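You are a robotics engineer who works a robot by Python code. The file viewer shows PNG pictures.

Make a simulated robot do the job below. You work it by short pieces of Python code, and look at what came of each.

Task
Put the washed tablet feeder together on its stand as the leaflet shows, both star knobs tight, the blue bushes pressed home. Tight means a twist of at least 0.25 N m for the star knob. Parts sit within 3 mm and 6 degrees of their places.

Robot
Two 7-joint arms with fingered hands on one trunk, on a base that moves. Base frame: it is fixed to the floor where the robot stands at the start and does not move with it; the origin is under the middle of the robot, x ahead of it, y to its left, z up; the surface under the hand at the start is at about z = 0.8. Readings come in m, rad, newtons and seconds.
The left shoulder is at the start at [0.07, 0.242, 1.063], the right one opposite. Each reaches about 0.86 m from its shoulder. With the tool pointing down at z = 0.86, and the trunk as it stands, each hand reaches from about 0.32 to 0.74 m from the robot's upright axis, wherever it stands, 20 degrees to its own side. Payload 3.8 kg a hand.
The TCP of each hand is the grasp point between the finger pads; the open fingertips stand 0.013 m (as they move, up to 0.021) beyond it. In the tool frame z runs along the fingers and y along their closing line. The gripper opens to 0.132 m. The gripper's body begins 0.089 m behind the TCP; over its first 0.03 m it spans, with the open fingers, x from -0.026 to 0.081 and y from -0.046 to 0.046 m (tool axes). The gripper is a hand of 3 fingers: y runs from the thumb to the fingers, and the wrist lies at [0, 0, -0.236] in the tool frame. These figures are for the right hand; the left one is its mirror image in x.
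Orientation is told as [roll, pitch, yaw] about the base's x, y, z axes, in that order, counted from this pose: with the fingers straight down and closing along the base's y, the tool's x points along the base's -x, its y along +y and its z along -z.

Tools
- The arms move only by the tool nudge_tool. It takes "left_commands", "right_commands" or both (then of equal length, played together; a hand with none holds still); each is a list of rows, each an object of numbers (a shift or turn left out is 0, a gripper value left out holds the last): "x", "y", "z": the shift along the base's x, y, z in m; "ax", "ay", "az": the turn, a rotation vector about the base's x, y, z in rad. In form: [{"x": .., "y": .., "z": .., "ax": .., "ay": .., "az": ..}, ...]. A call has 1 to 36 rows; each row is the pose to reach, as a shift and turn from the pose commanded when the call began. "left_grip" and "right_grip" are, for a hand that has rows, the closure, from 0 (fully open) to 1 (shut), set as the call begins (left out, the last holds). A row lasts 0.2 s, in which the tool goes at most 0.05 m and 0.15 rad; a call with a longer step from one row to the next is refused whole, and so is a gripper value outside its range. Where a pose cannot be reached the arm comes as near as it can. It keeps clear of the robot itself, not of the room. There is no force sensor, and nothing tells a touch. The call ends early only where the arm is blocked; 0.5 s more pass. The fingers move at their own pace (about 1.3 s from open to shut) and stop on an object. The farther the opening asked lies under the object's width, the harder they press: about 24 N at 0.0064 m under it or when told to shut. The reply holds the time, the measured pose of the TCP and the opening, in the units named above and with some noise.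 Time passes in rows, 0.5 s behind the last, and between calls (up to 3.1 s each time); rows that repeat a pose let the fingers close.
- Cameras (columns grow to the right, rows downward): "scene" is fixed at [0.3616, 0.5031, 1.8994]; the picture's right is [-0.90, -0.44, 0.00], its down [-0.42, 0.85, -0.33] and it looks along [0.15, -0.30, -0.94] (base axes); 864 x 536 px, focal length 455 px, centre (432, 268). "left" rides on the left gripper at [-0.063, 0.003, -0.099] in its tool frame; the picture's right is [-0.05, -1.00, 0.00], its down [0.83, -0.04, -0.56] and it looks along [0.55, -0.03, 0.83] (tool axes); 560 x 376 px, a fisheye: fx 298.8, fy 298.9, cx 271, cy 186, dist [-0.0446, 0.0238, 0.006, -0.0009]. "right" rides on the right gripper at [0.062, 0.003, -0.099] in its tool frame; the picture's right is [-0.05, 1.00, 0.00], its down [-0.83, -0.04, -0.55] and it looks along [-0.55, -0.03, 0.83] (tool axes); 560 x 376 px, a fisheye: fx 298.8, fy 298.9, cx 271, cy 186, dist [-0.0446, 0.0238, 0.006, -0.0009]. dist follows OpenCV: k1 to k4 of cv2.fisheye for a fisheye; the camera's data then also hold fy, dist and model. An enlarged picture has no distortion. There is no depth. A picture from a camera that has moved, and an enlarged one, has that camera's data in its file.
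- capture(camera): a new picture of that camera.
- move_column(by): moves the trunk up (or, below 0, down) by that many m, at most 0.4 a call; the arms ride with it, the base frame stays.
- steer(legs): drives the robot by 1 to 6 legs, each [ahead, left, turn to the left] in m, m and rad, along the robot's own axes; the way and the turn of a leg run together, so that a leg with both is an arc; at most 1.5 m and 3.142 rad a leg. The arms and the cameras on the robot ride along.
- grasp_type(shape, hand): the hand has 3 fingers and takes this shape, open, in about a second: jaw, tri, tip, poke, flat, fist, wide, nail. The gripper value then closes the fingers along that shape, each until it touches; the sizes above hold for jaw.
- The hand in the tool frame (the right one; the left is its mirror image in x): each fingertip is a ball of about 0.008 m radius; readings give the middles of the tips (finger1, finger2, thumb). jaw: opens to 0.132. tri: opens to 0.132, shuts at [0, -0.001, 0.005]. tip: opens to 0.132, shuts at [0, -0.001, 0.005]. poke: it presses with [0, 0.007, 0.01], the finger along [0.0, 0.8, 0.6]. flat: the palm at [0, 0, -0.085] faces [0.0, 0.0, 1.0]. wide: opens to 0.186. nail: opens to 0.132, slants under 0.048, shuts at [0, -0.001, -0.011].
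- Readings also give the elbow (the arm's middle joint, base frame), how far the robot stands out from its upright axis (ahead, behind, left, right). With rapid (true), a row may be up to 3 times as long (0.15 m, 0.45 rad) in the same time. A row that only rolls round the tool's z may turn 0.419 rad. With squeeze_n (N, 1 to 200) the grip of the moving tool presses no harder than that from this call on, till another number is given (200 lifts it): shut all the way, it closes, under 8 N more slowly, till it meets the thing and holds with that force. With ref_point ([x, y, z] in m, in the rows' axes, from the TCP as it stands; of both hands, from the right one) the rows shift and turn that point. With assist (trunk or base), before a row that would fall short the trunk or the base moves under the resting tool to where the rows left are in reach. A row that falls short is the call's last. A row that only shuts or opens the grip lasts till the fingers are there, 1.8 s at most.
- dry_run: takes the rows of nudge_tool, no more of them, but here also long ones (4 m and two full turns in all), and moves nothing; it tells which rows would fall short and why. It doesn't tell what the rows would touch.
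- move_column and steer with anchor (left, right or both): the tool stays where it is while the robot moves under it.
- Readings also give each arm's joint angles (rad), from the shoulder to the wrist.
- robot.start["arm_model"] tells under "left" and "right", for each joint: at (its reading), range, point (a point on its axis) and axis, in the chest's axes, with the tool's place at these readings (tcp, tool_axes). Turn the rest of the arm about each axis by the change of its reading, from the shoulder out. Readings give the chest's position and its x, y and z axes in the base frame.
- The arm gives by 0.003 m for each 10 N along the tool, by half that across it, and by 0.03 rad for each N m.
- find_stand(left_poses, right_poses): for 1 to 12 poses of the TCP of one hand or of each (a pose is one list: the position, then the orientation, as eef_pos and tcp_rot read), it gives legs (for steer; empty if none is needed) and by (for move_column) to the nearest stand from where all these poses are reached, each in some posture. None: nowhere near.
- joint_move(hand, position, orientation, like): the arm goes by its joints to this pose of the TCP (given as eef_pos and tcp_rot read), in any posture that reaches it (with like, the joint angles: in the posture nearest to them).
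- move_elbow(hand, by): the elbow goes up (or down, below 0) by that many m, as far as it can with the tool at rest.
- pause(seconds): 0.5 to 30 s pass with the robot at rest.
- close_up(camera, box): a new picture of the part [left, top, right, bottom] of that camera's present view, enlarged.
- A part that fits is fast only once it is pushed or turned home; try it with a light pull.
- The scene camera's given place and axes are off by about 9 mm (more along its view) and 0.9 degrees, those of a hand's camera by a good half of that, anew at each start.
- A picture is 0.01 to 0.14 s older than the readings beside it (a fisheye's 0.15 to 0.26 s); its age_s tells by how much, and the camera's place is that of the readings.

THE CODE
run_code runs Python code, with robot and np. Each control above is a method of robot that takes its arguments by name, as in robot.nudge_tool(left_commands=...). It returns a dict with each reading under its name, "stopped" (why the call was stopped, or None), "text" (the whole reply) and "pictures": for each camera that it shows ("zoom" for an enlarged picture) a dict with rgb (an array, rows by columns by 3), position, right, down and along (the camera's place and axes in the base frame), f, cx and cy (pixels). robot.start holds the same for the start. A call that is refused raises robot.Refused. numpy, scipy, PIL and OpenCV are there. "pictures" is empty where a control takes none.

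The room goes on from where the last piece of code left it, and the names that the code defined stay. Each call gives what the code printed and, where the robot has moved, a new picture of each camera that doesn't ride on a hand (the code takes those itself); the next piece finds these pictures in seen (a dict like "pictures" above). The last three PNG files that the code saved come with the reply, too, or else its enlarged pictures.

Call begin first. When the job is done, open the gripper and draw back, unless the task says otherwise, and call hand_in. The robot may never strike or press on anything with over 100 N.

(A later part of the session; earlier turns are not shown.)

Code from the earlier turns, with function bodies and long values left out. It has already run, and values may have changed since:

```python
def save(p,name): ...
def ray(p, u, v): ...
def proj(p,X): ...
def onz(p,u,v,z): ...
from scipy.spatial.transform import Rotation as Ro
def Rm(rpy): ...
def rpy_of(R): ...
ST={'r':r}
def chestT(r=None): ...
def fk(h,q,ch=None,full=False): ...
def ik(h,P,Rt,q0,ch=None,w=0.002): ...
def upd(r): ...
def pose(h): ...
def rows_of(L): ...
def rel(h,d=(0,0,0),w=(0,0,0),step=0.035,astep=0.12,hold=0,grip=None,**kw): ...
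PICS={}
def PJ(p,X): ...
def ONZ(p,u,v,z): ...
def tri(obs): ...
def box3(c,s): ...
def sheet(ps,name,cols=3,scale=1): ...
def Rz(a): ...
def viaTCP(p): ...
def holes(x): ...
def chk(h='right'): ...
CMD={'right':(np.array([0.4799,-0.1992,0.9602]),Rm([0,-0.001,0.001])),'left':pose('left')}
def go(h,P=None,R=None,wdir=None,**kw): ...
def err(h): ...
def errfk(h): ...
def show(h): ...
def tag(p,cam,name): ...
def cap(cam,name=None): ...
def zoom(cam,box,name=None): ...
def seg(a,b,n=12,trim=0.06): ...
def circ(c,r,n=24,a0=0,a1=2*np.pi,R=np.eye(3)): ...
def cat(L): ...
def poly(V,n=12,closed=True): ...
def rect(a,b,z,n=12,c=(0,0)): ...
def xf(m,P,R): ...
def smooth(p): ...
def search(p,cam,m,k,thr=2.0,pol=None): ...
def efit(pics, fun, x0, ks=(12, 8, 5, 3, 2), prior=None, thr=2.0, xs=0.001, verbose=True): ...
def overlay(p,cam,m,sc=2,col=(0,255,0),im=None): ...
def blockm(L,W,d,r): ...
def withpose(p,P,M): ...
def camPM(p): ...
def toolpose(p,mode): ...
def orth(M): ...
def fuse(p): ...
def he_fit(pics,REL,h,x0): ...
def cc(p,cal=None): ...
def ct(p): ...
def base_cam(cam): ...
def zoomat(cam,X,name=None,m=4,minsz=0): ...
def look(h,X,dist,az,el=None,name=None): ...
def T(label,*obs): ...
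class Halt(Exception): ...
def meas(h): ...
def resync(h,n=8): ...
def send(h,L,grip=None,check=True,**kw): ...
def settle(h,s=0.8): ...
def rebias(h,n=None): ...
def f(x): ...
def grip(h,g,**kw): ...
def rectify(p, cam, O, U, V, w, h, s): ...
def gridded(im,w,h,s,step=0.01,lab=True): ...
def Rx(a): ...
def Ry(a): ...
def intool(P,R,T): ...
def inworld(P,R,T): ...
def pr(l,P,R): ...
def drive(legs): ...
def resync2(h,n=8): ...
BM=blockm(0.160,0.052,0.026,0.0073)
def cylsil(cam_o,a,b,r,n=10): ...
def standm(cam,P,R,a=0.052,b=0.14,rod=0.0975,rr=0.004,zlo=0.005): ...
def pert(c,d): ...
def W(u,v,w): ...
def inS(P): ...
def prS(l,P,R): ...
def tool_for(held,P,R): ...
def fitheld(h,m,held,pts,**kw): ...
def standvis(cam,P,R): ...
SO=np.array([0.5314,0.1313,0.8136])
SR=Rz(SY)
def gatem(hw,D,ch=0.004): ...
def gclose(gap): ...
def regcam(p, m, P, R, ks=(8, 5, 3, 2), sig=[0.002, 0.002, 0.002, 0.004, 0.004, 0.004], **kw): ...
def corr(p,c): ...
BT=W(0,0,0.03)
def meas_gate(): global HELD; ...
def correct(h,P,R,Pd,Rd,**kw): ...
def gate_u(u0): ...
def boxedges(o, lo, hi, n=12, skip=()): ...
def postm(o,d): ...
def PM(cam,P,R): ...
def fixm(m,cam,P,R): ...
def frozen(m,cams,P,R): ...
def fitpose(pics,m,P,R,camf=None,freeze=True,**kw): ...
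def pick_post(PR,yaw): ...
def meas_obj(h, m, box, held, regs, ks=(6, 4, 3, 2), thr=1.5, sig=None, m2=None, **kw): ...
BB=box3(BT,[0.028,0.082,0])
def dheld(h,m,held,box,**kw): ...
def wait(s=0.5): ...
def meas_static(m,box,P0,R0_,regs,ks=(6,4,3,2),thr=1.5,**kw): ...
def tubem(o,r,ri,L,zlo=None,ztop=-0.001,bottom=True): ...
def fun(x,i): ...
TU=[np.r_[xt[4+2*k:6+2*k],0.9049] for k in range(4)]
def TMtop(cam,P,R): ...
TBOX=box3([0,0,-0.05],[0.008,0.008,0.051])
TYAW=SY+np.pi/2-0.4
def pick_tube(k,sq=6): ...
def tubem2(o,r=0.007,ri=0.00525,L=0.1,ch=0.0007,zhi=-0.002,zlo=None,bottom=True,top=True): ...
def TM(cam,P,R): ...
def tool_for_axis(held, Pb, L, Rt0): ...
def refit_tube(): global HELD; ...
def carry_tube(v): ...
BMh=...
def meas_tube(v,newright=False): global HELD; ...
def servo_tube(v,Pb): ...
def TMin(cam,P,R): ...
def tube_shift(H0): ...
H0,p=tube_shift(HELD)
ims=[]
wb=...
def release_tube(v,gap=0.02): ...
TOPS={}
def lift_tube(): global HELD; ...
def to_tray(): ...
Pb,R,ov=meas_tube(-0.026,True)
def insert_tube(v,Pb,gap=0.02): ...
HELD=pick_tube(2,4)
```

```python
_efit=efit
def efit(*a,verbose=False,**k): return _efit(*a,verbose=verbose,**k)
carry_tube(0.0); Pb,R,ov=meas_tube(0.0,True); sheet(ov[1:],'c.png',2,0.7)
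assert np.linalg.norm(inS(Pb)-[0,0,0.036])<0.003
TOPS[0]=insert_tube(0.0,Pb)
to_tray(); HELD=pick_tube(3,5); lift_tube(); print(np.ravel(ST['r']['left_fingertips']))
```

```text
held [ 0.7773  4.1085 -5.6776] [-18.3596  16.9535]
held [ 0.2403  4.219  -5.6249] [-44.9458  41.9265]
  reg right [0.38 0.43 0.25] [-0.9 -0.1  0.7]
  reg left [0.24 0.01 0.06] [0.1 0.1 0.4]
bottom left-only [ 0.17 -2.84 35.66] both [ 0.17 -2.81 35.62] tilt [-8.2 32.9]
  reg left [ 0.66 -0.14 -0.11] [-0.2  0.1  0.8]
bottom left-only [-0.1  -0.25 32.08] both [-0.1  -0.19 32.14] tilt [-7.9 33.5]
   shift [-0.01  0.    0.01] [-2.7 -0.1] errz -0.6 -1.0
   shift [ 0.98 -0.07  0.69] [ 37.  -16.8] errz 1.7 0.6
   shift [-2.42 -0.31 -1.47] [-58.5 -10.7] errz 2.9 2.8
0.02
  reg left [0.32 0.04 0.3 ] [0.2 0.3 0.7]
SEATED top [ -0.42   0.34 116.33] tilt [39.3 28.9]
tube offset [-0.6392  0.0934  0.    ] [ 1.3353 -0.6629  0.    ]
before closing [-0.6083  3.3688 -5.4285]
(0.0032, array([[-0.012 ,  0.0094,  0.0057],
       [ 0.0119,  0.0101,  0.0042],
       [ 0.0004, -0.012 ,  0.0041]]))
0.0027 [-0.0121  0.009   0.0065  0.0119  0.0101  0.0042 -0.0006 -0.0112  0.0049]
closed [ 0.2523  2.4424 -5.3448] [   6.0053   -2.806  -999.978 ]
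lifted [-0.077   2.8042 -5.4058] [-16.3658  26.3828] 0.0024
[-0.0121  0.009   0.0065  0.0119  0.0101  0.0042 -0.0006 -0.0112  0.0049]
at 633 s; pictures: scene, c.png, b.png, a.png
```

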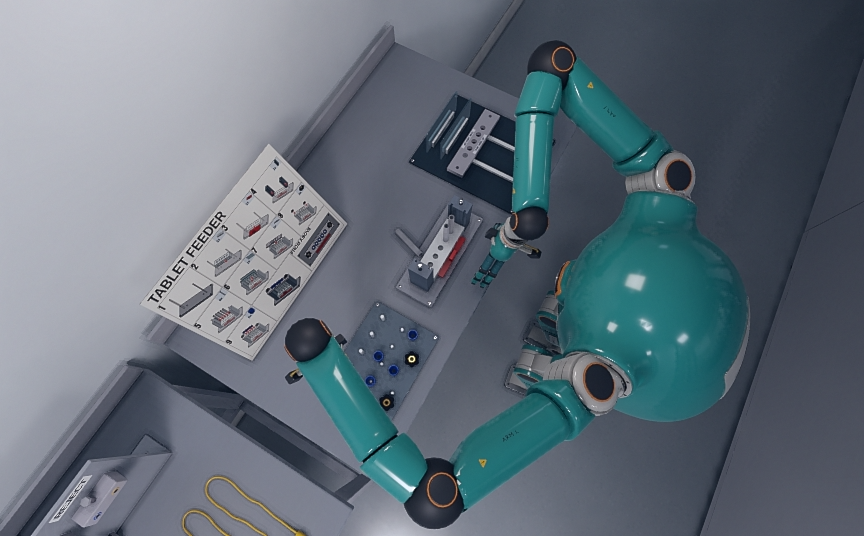

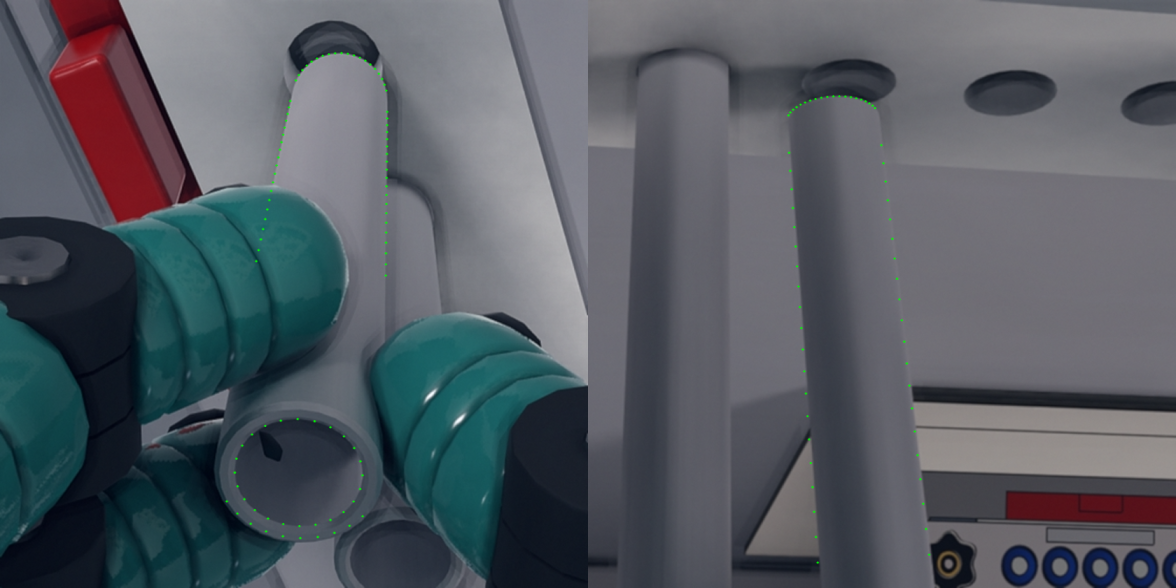

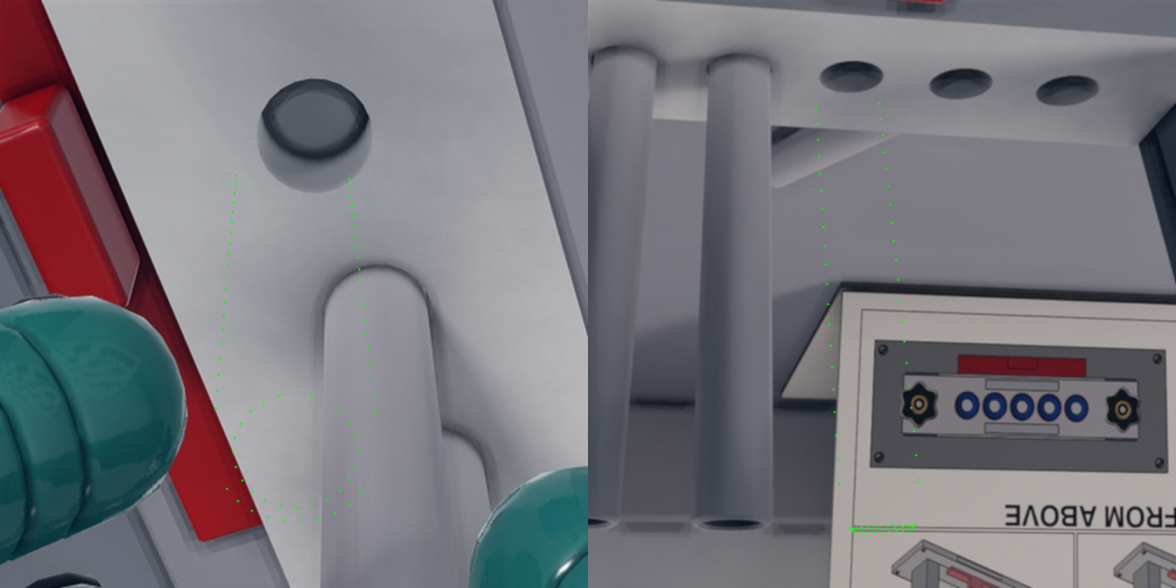

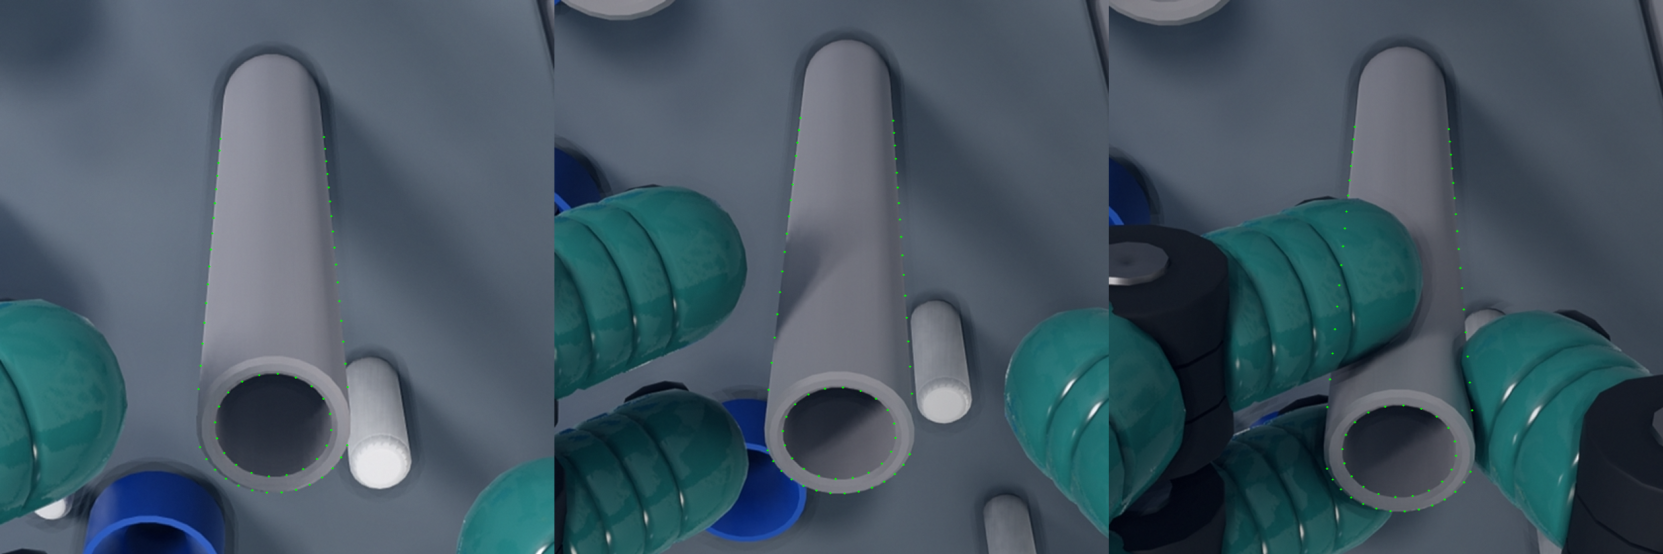

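```python
def quality(p,cam,m,k=2):
    q,n,ok=search(p,cam,m,k+2,1.5); r=np.abs(((proj(cam,m[0])-q)*n).sum(1)); return float(np.mean(ok&(r<1.2)))
def refit_tube(ks=(16,10,6,4,3,2)):
    global HELD
    HELD,p=fitheld('left',TM,HELD,TBOX,free=(0,1,2,3,4),ks=ks,sig=[.003,.003,.0003,.05,.05,1],thr=1.5)
    q=quality(p,ct(p),xf(TM(ct(p),*HELD),*HELD)); print('held',(HELD[0]*1000).round(2),(HELD[1][:2,2]*1000).round(1),'q %.2f'%q,'gap',ST['r']['left_finger_gap'],'t',ST['r']['time']); return p
z=zoom('scene',[370,200,490,300]); save(z,'b.png')
refit_tube()
for d in ([0,0,0.01],[0,0,-0.01],[0.002,0,0],[0,0,0.02],[-0.002,0,-0.02],[0,0,0.002]):
    rel('left',d,step=0.01); wait(1.0); p=refit_tube()
print(np.ravel(ST['r']['left_fingertips'])); sheet(ST['ov'],'a.png',1)
```

```text
held [-0.06  2.83 -5.31] [-16.4  26.2] q 0.83 gap 0.0024 t 633.1
held [-0.03  2.84 -5.26] [-16.6  26.5] q 0.82 gap 0.0024 t 634.6
held [-0.02  2.84 -5.24] [-16.4  26.7] q 0.83 gap 0.0024 t 636.0
held [ 0.16  2.71 -5.32] [-6.8 28.2] q 0.84 gap 0.0028 t 637.7
held [ 0.12  2.68 -5.44] [-6.9 28.3] q 0.84 gap 0.0028 t 639.7
held [ 0.1   2.69 -5.48] [-6.7 28.7] q 0.85 gap 0.0028 t 641.6
held [ 0.09  2.7  -5.48] [-6.8 28.7] q 0.85 gap 0.0028 t 643.1
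[-0.0121  0.009   0.0065  0.0119  0.0101  0.0042 -0.0006 -0.0112  0.0049]
at 643 s; pictures: scene, b.png, a.png
```

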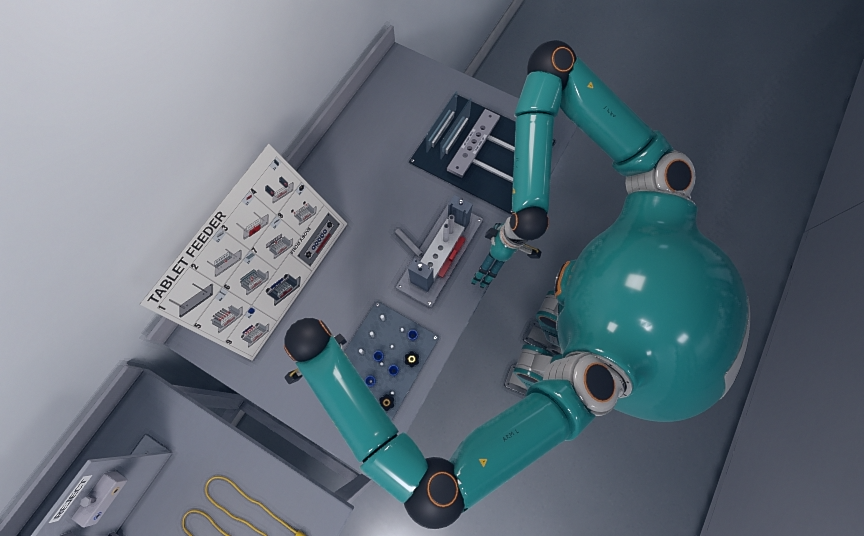

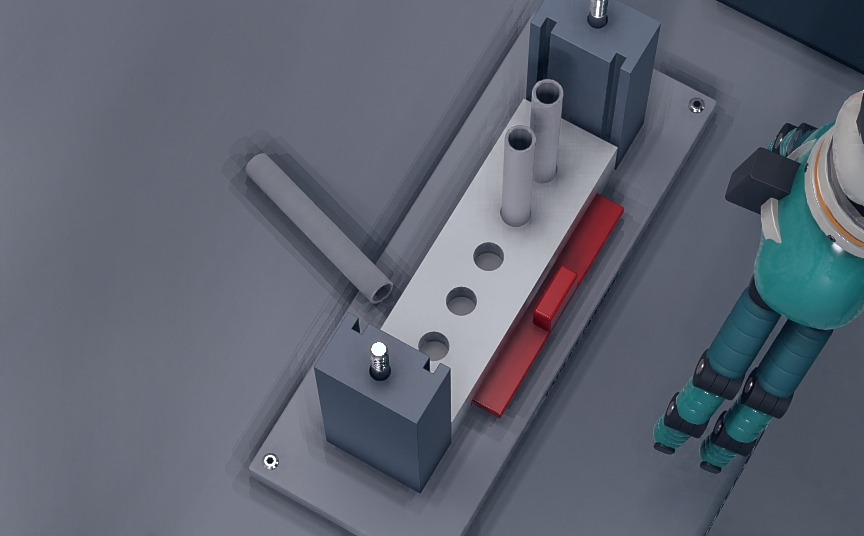

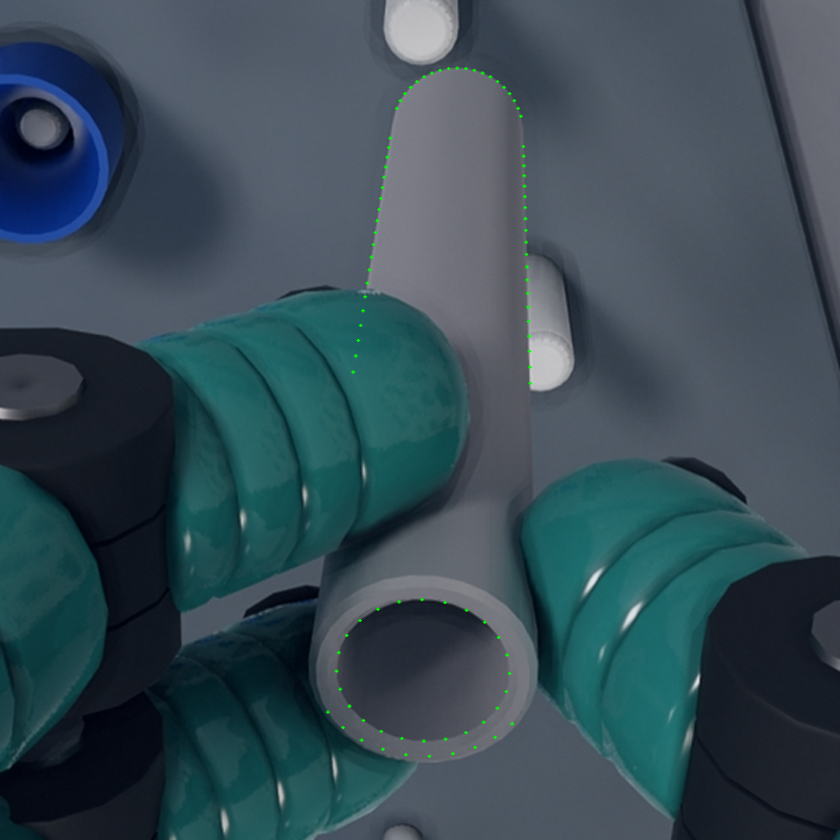

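```python
def meas_in(v,P0,R0_,L_in):
    # tube partly in the hole: top and flanks only
    q=zoomat('left',box3(W(0,v+0.015,0.03),[0.028,0.04,0])); cl=regcam(q,BMh,BT,SR,sig=[.001,.001,.001,.002,.002,.002])
    a=zoomat('left',TBOX@R0_.T+P0); b=zoomat('right',box3(W(0,v,0.06),[0.008,0.015,0.035])); b['_f']=ST['crf']
    cs={id(a):corr(a,cl),id(b):corr(b,ST['cr'])}; m=lambda c,P,R:tubem2(R.T@(c['position']-P),zhi=-0.035,zlo=0.1-L_in-0.003,bottom=False,top=(c['hand']=='left'))
    P,R=fitpose([a,b],m,P0,R0_,ks=(14,10,6,4,3,2),camf=lambda p:cs[id(p)],thr=1.5,free=(0,1,2,3,4)); ov=ST['ov']
    Q=[quality(p,cs[id(p)],xf(m(cs[id(p)],P,R),P,R)) for p in (a,b)]
    rim=inS(P-R[:,2]*(inS(P)[2]-0.03)/R[2,2]); e=np.hypot(rim[0],rim[1]-v)
    print('IN: top',(inS(P)*1000).round(2),'at rim',(rim[:2]*1000).round(2),'q',np.round(Q,2)); sheet(ov,'c.png',2,0.7)
    return P,R,e,min(Q)
def insert_tube(v,Pb,R,gap=0.02,release=True):
    for it in range(6):
        tilt=np.linalg.norm(R[:2,2]); 
        if tilt>0.008:
            w=np.cross(R[:,2],[0,0,1]); dR=Ro.from_rotvec(w).as_matrix(); correct('left',Pb,np.eye(3),W(0,v,0.0335),dR,step=0.003)
        else: rel('left',(W(0,v,0.0318)-Pb)*[0.8,0.8,1],step=0.003)
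        wait(0.6); Pb,R,ov=meas_tube(v); e=(W(0,v,0.0318)-Pb)
        if np.linalg.norm(e[:2])<0.00055 and np.linalg.norm(R[:2,2])<0.012 and abs(e[2])<0.002: break
    else: raise Halt('no convergence')
    rel('left',np.r_[e[:2]*0.5,0.0268-inS(Pb)[2]],step=0.003); wait(0.5)
    P,R,e,q=meas_in(v,W(0,v,0.0268)+R[:,2]*0.1,R,0.004)
    if e>0.0007 or q<0.5 or inS(P)[2]>0.1285:
        rel('left',[0,0,0.008],step=0.003); raise Halt('not in the hole; lifted again')
    rel('left',[0,0,0.1153-inS(P)[2]],step=0.002); wait(0.5)
    P,R,e,q=meas_in(v,P*[1,1,0]+[0,0,SO[2]+0.116],R,0.014)
    if e>0.0007 or q<0.5 or inS(P)[2]>0.117: raise Halt('not seated')
    if release: return release_tube(v,gap)
carry_tube(0.0); Pb,R,ov=meas_tube(0.0,True)
insert_tube(0.0,Pb,R,release=False)
```

```text
held [-0.08  2.18 -6.02] [-15.1  13.1] q 0.80 gap 0.0042 t 649.0
held [-0.04  2.21 -5.91] [-14.3  13.2] q 0.80 gap 0.0042 t 651.9
  reg right [0.4  0.27 0.38] [-1.6 -0.2  0. ]
  reg left [0.1  0.04 0.24] [0.  0.1 0.2]
bottom left-only [-0.68 -0.45 35.12] both [-0.67 -0.31 35.29] tilt [-0.2  1.8]
  reg left [ 0.41  0.33 -0.13] [0.1 0.1 0.3]
bottom left-only [ 0.36 -0.26 32.1 ] both [ 0.38 -0.16 32.3 ] tilt [-6.5  4.6]
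  reg left [-0.    0.14  0.62] [0.  0.1 0.6]
IN: top [ -0.1    0.12 126.58] at rim [ 0.36 -0.04] q [0.76 0.82]
  reg left [-0.32 -0.31 -0.23] [-0.2 -0.  -0.7]
IN: top [ -0.94   0.85 116.  ] at rim [0.18 0.37] q [0.78 0.75]
at 657 s; pictures: scene, c.png
```

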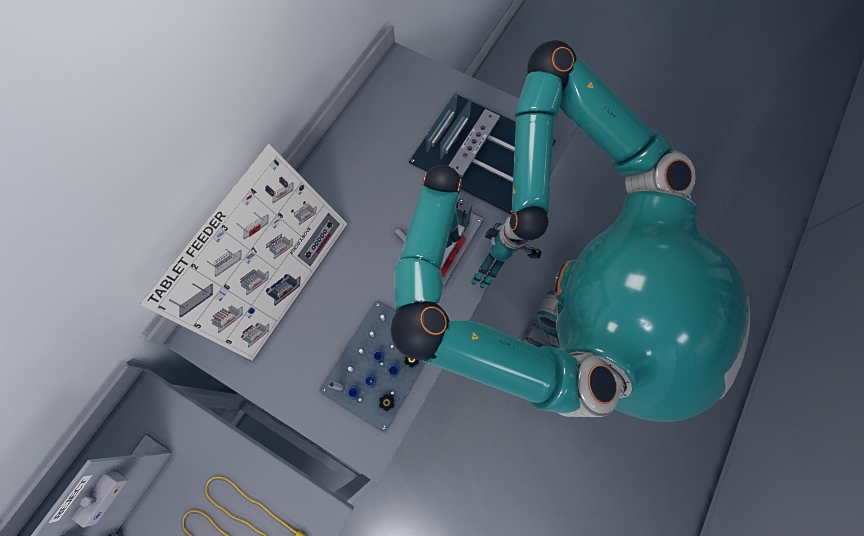

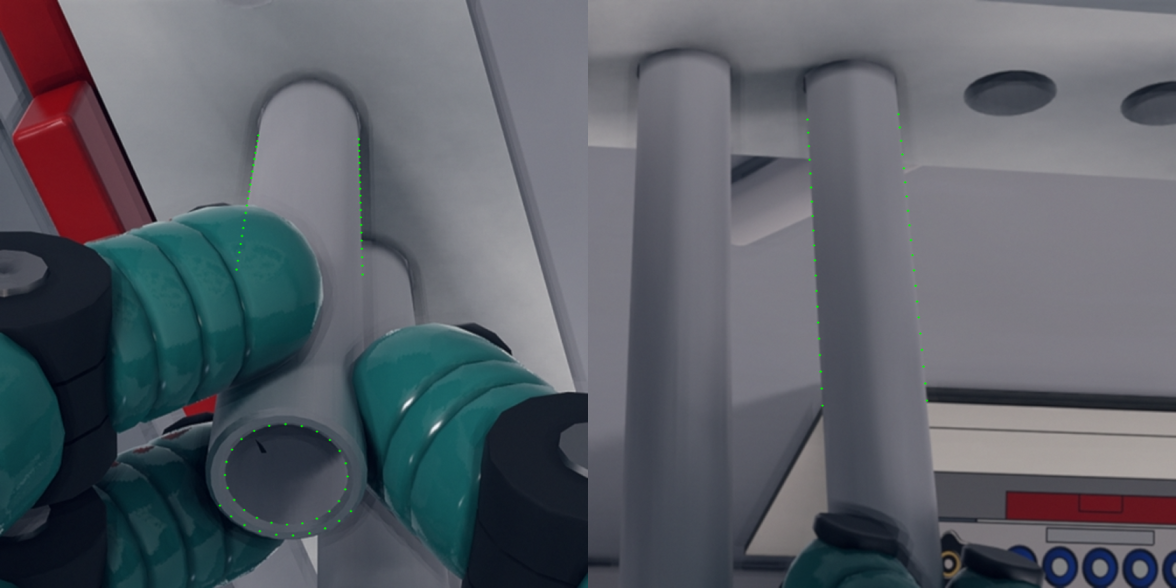

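```python
TOPS[0]=release_tube(0.0)
def close_tube(h0):
    print(grip('left',gclose(0.012),squeeze_n=200)[0]); print(grip('left',gclose(0.0035))); wait(1.0); print(ST['r']['left_finger_gap'],np.ravel(ST['r']['left_fingertips']))
    h1,p=fitheld('left',TMtop,h0,TBOX,free=(0,1,2,3,4),sig=[.003,.003,.0003,.05,.05,1],thr=1.5); print('closed',h1[0]*1000,h1[1][:,2]*1000); return h1
def pick_tube(P0):
    Rt=Rm([0,0,TYAW]); Pg=P0-Rt@[0,0.003,-0.0055]
    go('left',Pg+[0,0,0.06],Rt,grip=gclose(0.026)); go('left',Pg+[0,0,0.03]); settle('left')
    p=zoomat('left',TBOX+P0); P,R=fitpose([p],TMtop,P0,np.eye(3),free=(0,1),ks=(12,8,5,3,2),thr=1.5); ov=ST['ov']
    d=(P-P0)-(fuse(p)[0]-CMD['left'][0]); d[2]=0; print('tube offset',(P-P0)*1000,d*1000); assert np.linalg.norm(d)<0.003
    go('left',Pg+d,step=0.008); wait(0.6)
    p=zoomat('left',TBOX+P0); P,R=fitpose([p],TMtop,P0,np.eye(3),free=(0,1),ks=(12,8,5,3,2),thr=1.5); h0=intool(P,R,fuse(p)); print('before closing',h0[0]*1000); ov+=ST['ov']
    h1=close_tube(h0); sheet(ov+ST['ov'],'a.png',3,0.66); return h1
to_tray(); HELD=pick_tube(TU[4])
rel('left',[0,0,0.012],step=0.004); wait(0.6); refit_tube(ks=(25,16,10,6,4,3,2)); sheet(ST['ov'],'c.png',1)
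```

```text
0.0188
  reg left [0.43 0.02 0.08] [-0.  -0.   1.3]
SEATED top [  0.47   0.45 116.08] tilt [0.7 2.7]
tube offset [-0.1023  0.1245  0.    ] [1.8202 0.1722 0.    ]
before closing [ 0.6967  3.431  -6.0743]
0.0111
(0.0066, array([[-0.0121,  0.0061,  0.0027],
       [ 0.0118,  0.0101,  0.0041],
       [-0.0007, -0.0092,  0.0024]]))
0.0057 [-0.0124  0.0066  0.004   0.0121  0.0116  0.0048 -0.0006 -0.0088  0.0029]
closed [ 0.9254  4.5029 -6.7398] [  10.7327   20.6546 -999.7291]
held [ 0.63  4.43 -6.78] [ 5.5 11.9] q 0.77 gap 0.0047 t 673.1
at 673 s; pictures: scene, b.png, a.png, c.png
```

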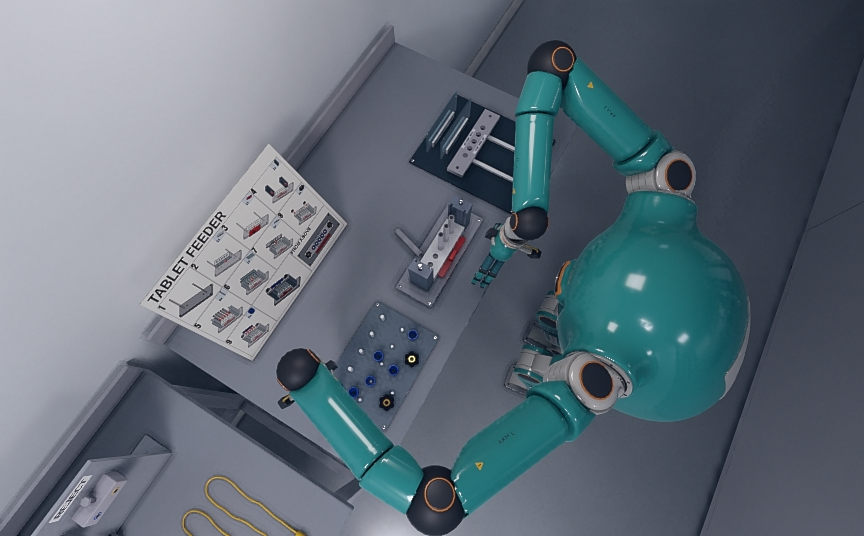

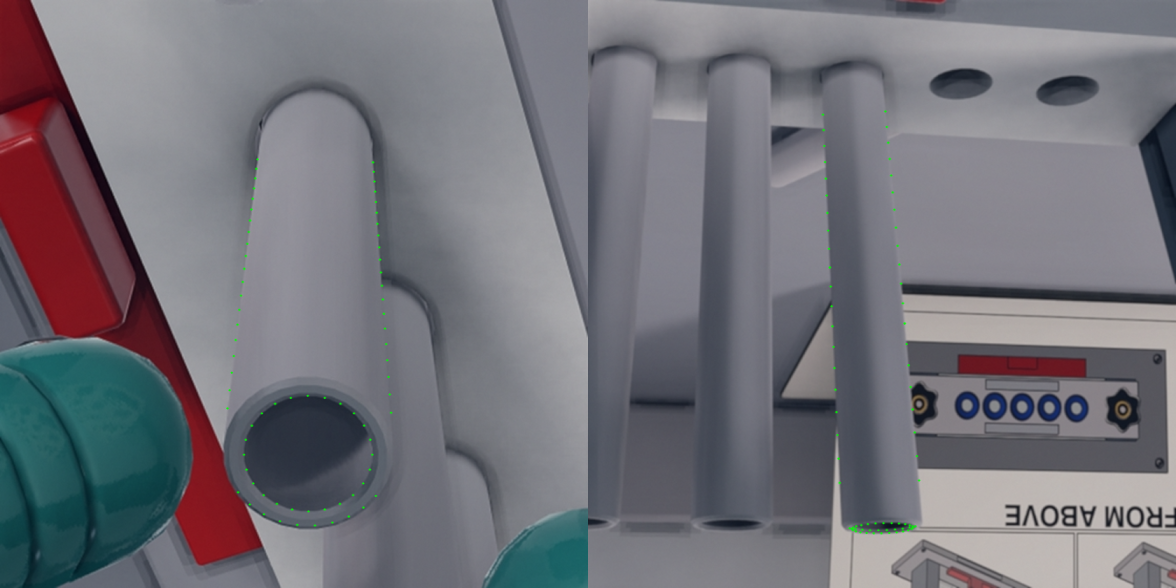

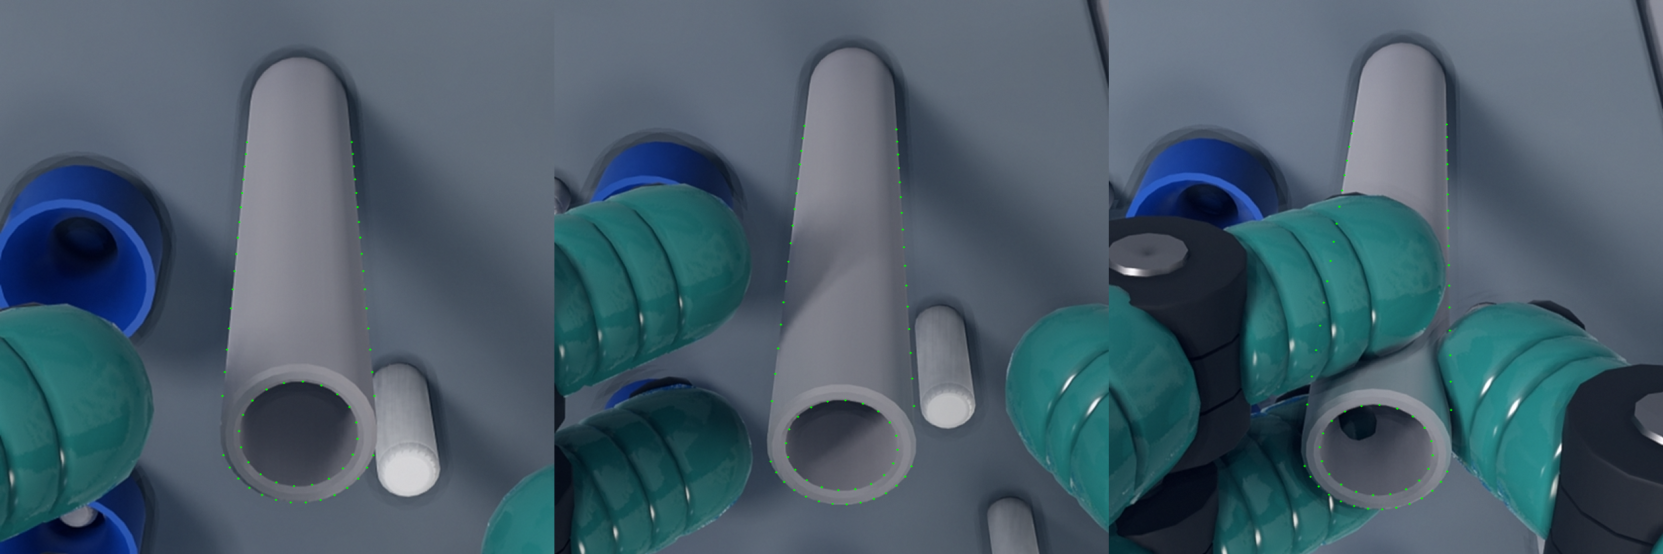

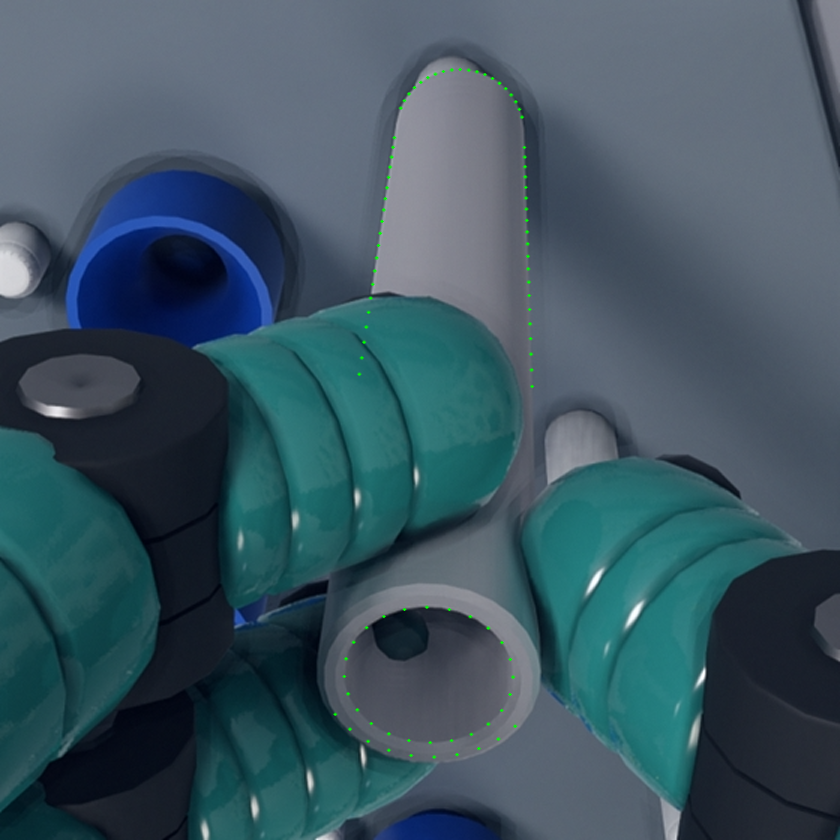

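```python
for d in ([0,0,0.003],[0,0,-0.003],[0,0,0.003],[0,0,-0.003],[0,0,0.003]):
    rel('left',d,step=0.01); wait(1.5); p=refit_tube(); print(np.ravel(ST['r']['left_fingertips']))
save(p,'a.png')
```

```text
held [ 0.5   4.69 -6.79] [ 9.4 14.6] q 0.81 gap 0.0043 t 675.3
[-0.0126  0.0061  0.0036  0.0123  0.0107  0.0051  0.     -0.0091  0.003 ]
held [ 0.51  4.71 -5.88] [8.1 4.8] q 0.79 gap 0.0034 t 677.5
[-0.0112  0.0084  0.0051  0.0118  0.0103  0.0061 -0.0002 -0.0101  0.0038]
held [ 0.43  4.26 -5.82] [8.3 4.4] q 0.74 gap 0.0028 t 679.7
[-0.0121  0.0088  0.0048  0.0114  0.0108  0.0067  0.0009 -0.0094  0.0033]
held [ 0.37  4.67 -5.71] [0.8 2.3] q 0.76 gap 0.0032 t 681.8
[-0.0121  0.0088  0.0048  0.0119  0.0108  0.0045  0.0009 -0.0094  0.0033]
held [ 0.4   4.7  -5.59] [0.4 2. ] q 0.80 gap 0.0032 t 683.8
[-0.0121  0.0088  0.0048  0.0119  0.0108  0.0045  0.0009 -0.0094  0.0033]
at 684 s; pictures: scene, a.png
```

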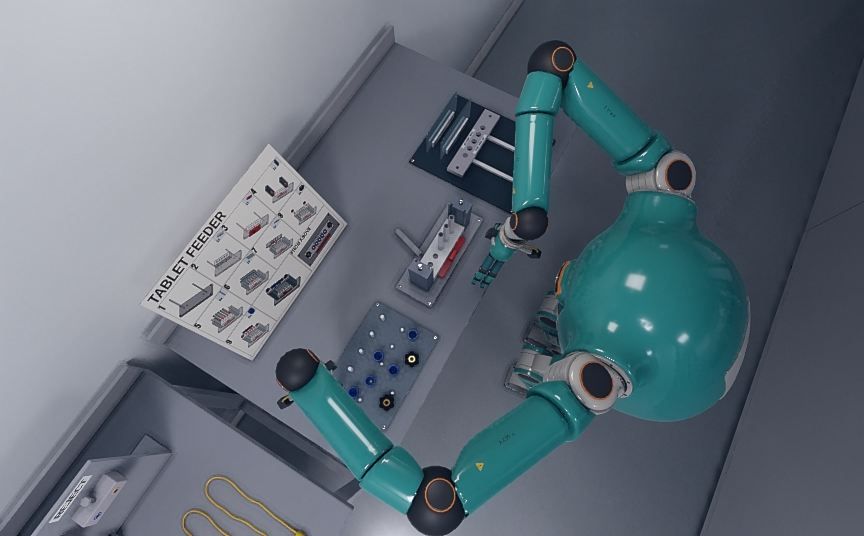

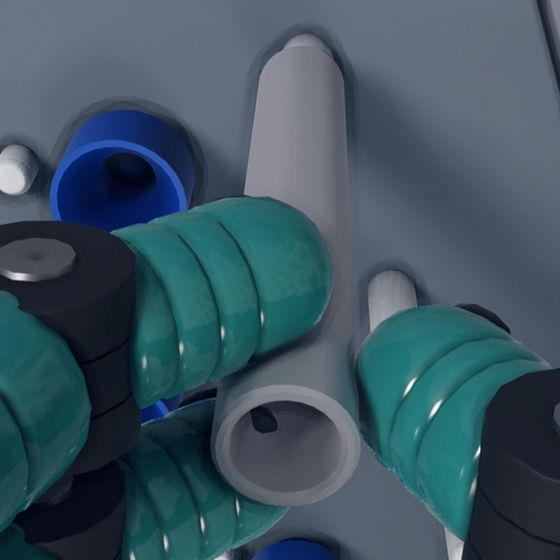

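```python
wait(2); refit_tube()
rel('left',[0,0,0.02],step=0.005); wait(1); refit_tube(); rel('left',[0,0,0.02],step=0.01); wait(1); refit_tube()
assert HELD[0][2]<-0.004
carry_tube(0.026); Pb,R,ov=meas_tube(0.026,True)
insert_tube(0.026,Pb,R,release=False)
```

```text
held [ 0.42  4.7  -5.55] [0.5 2. ] q 0.80 gap 0.0032 t 685.8
held [ 0.32  4.42 -5.75] [  5.4 -22.7] q 0.80 gap 0.0028 t 688.0
held [ 0.33  4.37 -5.81] [  5.4 -22.9] q 0.82 gap 0.0028 t 689.9
held [ 0.24  4.13 -5.83] [  1.8 -29.3] q 0.79 gap 0.0028 t 695.9
held [ 0.28  4.12 -5.72] [  3.2 -30. ] q 0.77 gap 0.0028 t 698.7
  reg right [0.48 0.2  0.41] [-0.9  0.4  0.5]
  reg left [0.31 0.36 0.12] [-0.2  0.  -0.5]
bottom left-only [-0.96 26.27 35.72] both [-0.95 26.37 35.91] tilt [ 1.6 -4.1]
  reg left [ 0.21  0.24 -0.01] [-0.1  0.  -0.9]
bottom left-only [-0.23 25.3  32.03] both [-0.25 25.47 31.96] tilt [ 0.4 -6.1]
  reg left [ 0.07 -0.12  0.12] [-0.3 -0.1 -0. ]
bottom left-only [ 0.13 26.83 31.62] both [ 0.13 26.94 31.76] tilt [ 1.4 -2.6]
  reg left [ 0.51 -0.09 -0.04] [-0.1  0.   0.1]
bottom left-only [-0.13 25.33 31.79] both [-0.14 25.43 31.72] tilt [-0.3 -4.1]
  reg left [ 0.47  0.1  -0.15] [-0.1 -0.   0.2]
bottom left-only [-0.15 25.34 31.62] both [-0.16 25.52 31.73] tilt [ 0.6 -3.8]
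  reg left [ 0.5  -0.01  0.54] [-0.1 -0.  -0.4]
IN: top [  0.07  25.99 126.62] at rim [ 0.07 26.38] q [0.76 0.98]
  reg left [ 0.48 -0.15 -0.21] [-0.2 -0.1  0.1]
IN: top [  0.35  25.88 115.84] at rim [ 0.36 26.19] q [0.76 0.92]
at 706 s; pictures: scene, c.png
```

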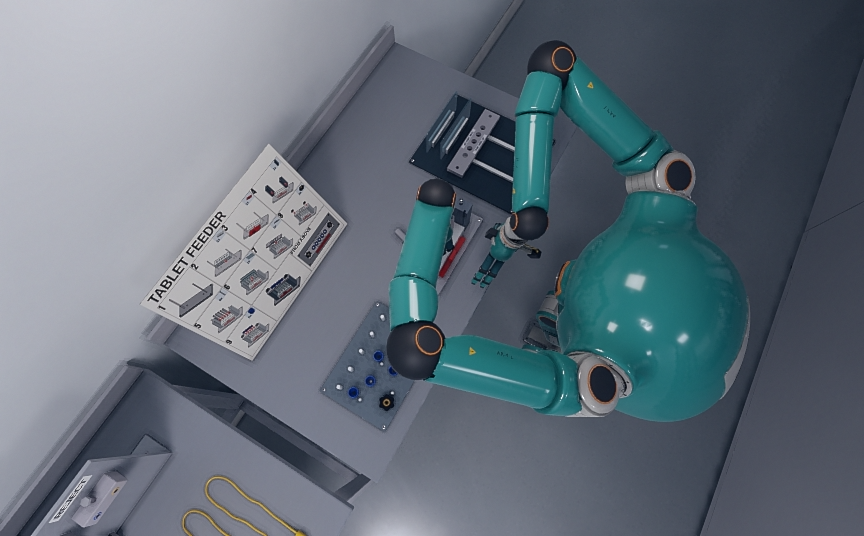

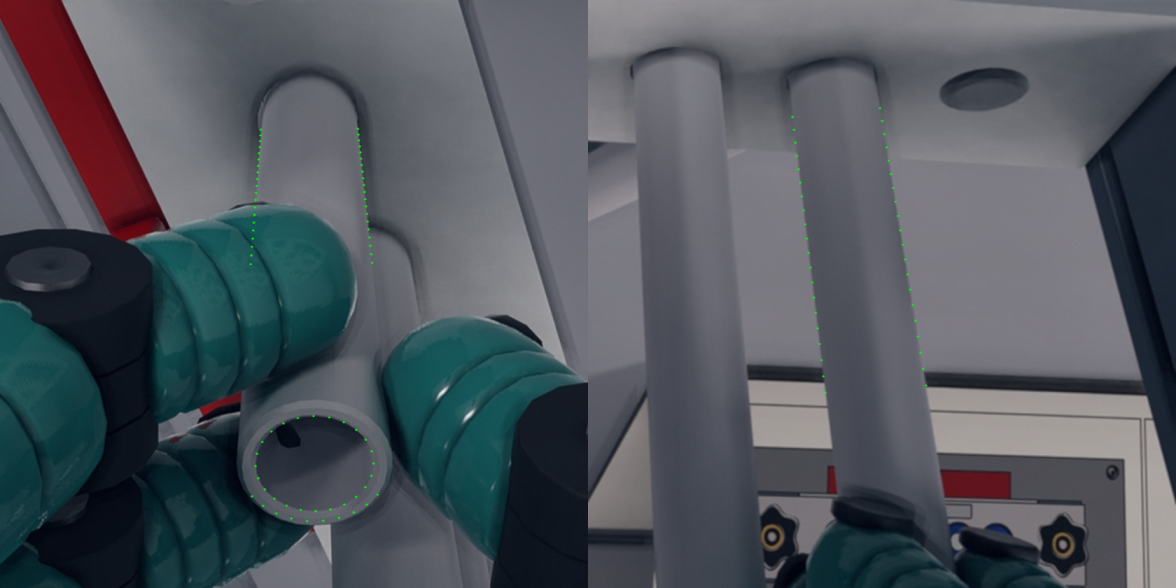

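```python
TOPS[1]=release_tube(0.026)
ps=[]
for i,(P_,o) in enumerate([([0.6,0.2,1.02],[0,0,1.3]),([0.62,0.15,1.0],[0,0,0.0])]):
    go('left',CMD['left'][0]*[1,1,0]+[0,0,1.02]); go('left',P_,o,grip=0.2); settle('left')
    ps.append(zoomat('left',box3([0.62,0.15,0.815],[0.06,0.04,0.01]),'ft%d'%i))
sheet(ps,'a.png',2,1.5)
```

```text
0.0215
  reg left [ 0.5   0.16 -0.35] [-0.2 -0.1  0.1]
SEATED top [ -0.1   25.73 116.03] tilt [45.4 85.8]
at 717 s; pictures: scene, b.png, a.png
```

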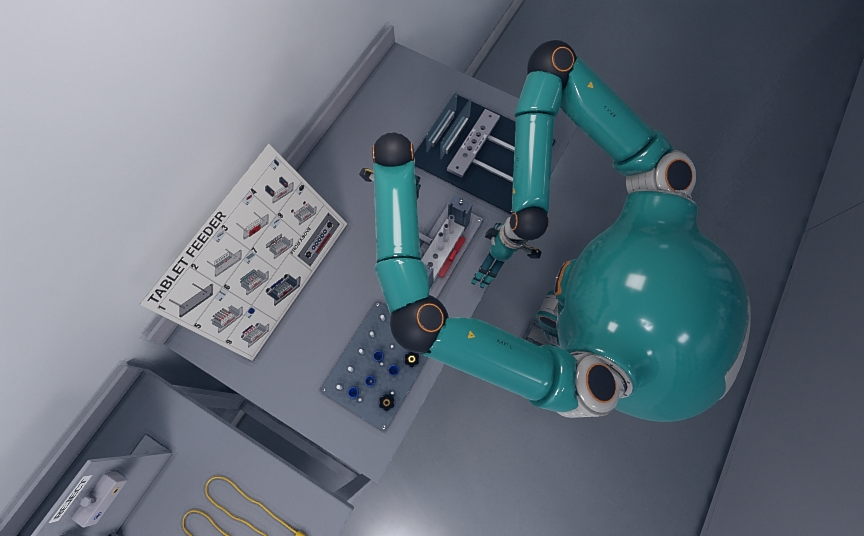

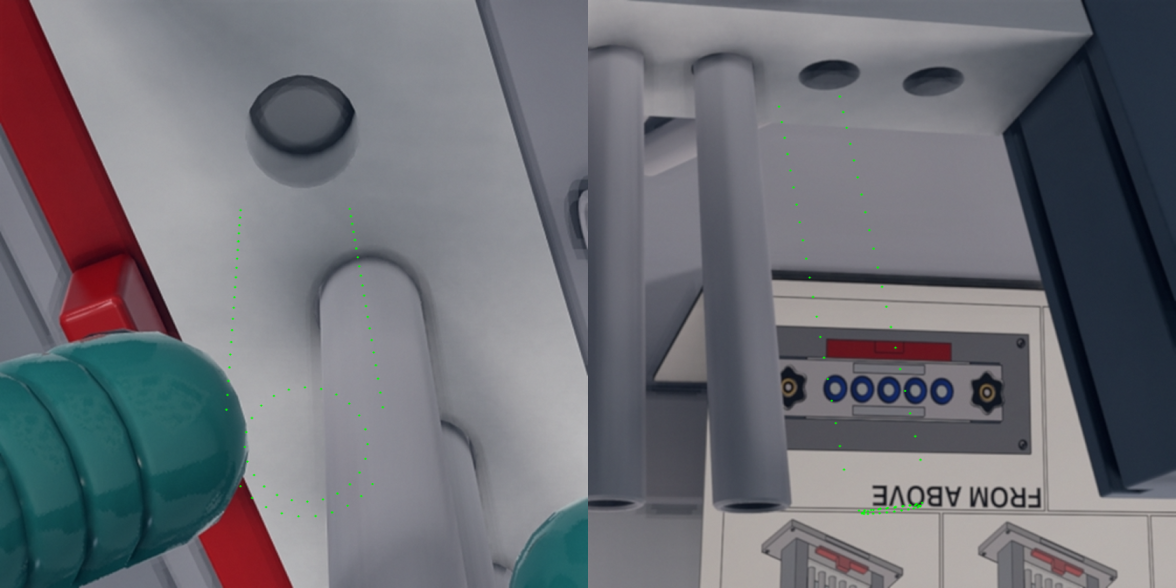

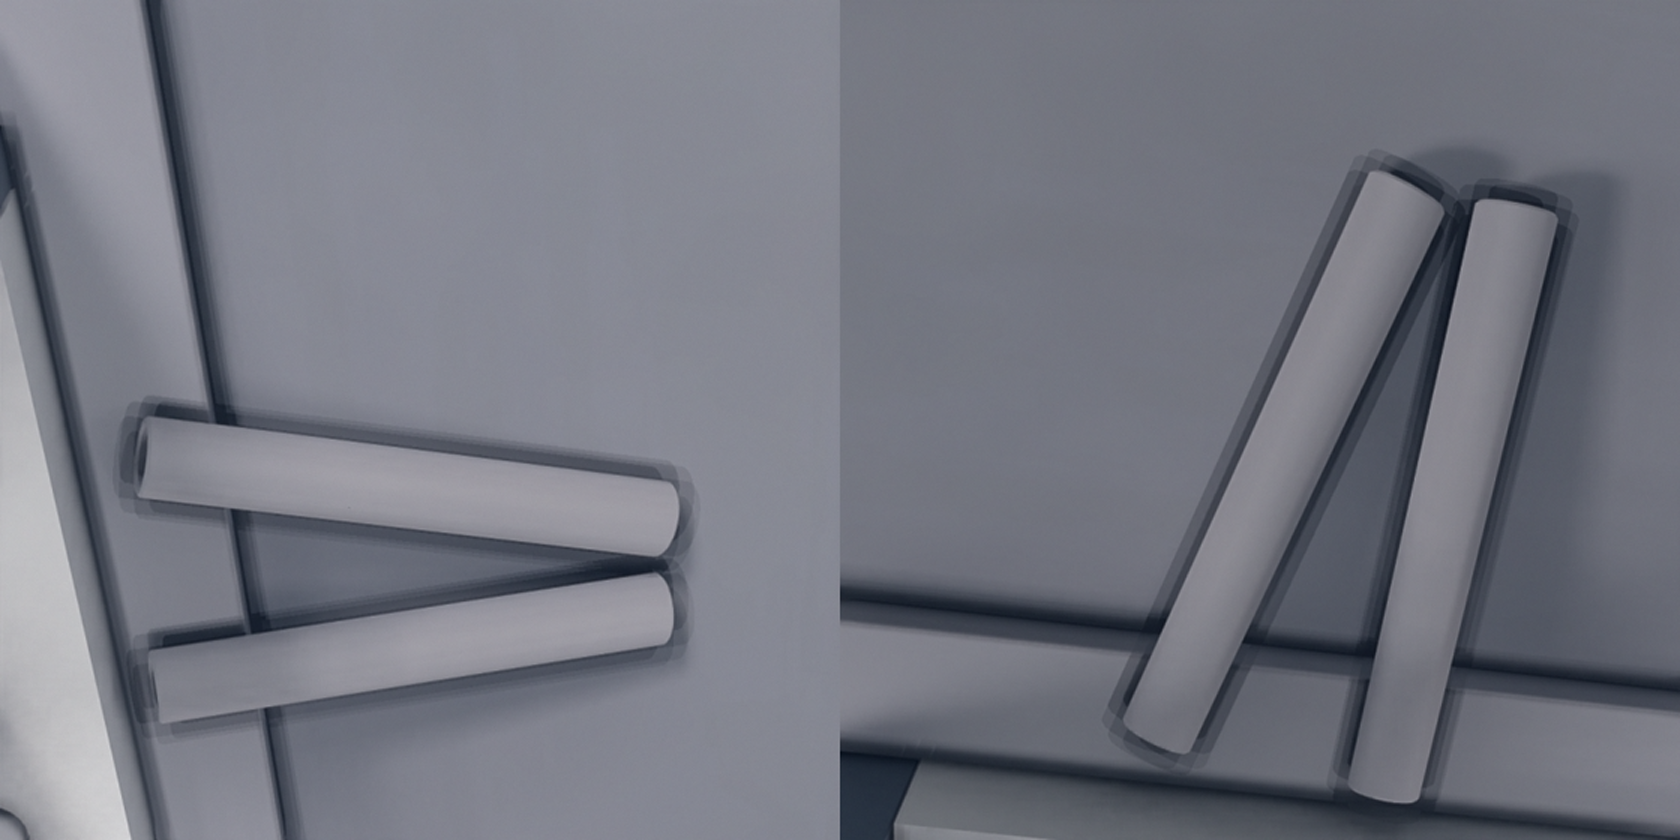

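```python
def T2(label,*obs):
    X,e=tri([(PICS[n],(u%840)/1.5,v/1.5) for n,u,v in obs]); print(label,X,inS(X)*1000,e.round(2)); return X
An=T2('A near',('ft0',143,457),('ft1',1156,735)); Af=T2('A far',('ft0',668,517),('ft1',1406,190))
Bn=T2('B near',('ft0',154,686),('ft1',1385,795)); Bf=T2('B far',('ft0',664,608),('ft1',1516,208))
def frame_z(z):
    z=np.array(z,float)/np.linalg.norm(z); x=np.cross([0,0,1],z) if abs(z[2])<0.9 else np.cross([0,1,0],z); x/=np.linalg.norm(x); return np.c_[x,np.cross(z,x),z]
def tubeside(cam,P,R):
    o=R.T@(cam['position']-P); a0=np.arctan2(o[1],o[0])
    return cat([cylsil(o,[0,0,-0.098],[0,0,-0.002],0.007,24),circ([0,0,-0.0993],0.007,10,a0-1.1,a0+1.1),circ([0,0,-0.0007],0.007,10,a0-1.1,a0+1.1)])
fp=[PICS['ft0'],PICS['ft1']]; LY={}; ims=[None,None]
for n,a,b in (('A',An,Af),('B',Bn,Bf)):
    z=(b-a)/np.linalg.norm(b-a); P,R=fitpose(fp,tubeside,(a+b)/2+z*0.05,frame_z(z),ks=(8,5,3,2),thr=1.5,sig=[.002]*3+[.03]*3); LY[n]=(P,R)
    print(n,'far end',inS(P)*1000,'near end',inS(P-R[:,2]*0.1)*1000,'dir',R[:,2])
    ims=[overlay(p,cc(p),xf(tubeside(cc(p),P,R),P,R),1.5,im=im) for p,im in zip(fp,ims)]
sheet(ims,'a.png',2,0.8)
q=zoomat('right',BB); regcam(q,BM,BT,SR); sheet(ST['ov'],'b.png',1)
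```

```text
A near [0.573  0.1631 0.8226] [39.7582 34.1104  9.048 ] [0.28 0.28]
A far [0.664  0.126  0.8081] [132.657    2.1199  -5.4968] [0.14 0.14]
B near [0.5641 0.119  0.8231] [ 33.2878 -10.4152   9.5372] [0.22 0.22]
B far [0.6622 0.1074 0.8075] [131.8967 -16.5717  -6.083 ] [0.11 0.11]
A far end [132.8646   1.7299  -5.3649] near end [39.7731 34.6164 10.5238] dir [ 0.9112 -0.3802 -0.1589]
B far end [131.8261 -16.7462  -6.8993] near end [33.7548 -9.5436 11.2707] dir [ 0.9752 -0.1265 -0.1817]
  reg right [0.48 0.25 0.24] [-2.4  0.5 -0.5]
at 717 s; pictures: a.png, b.png
```

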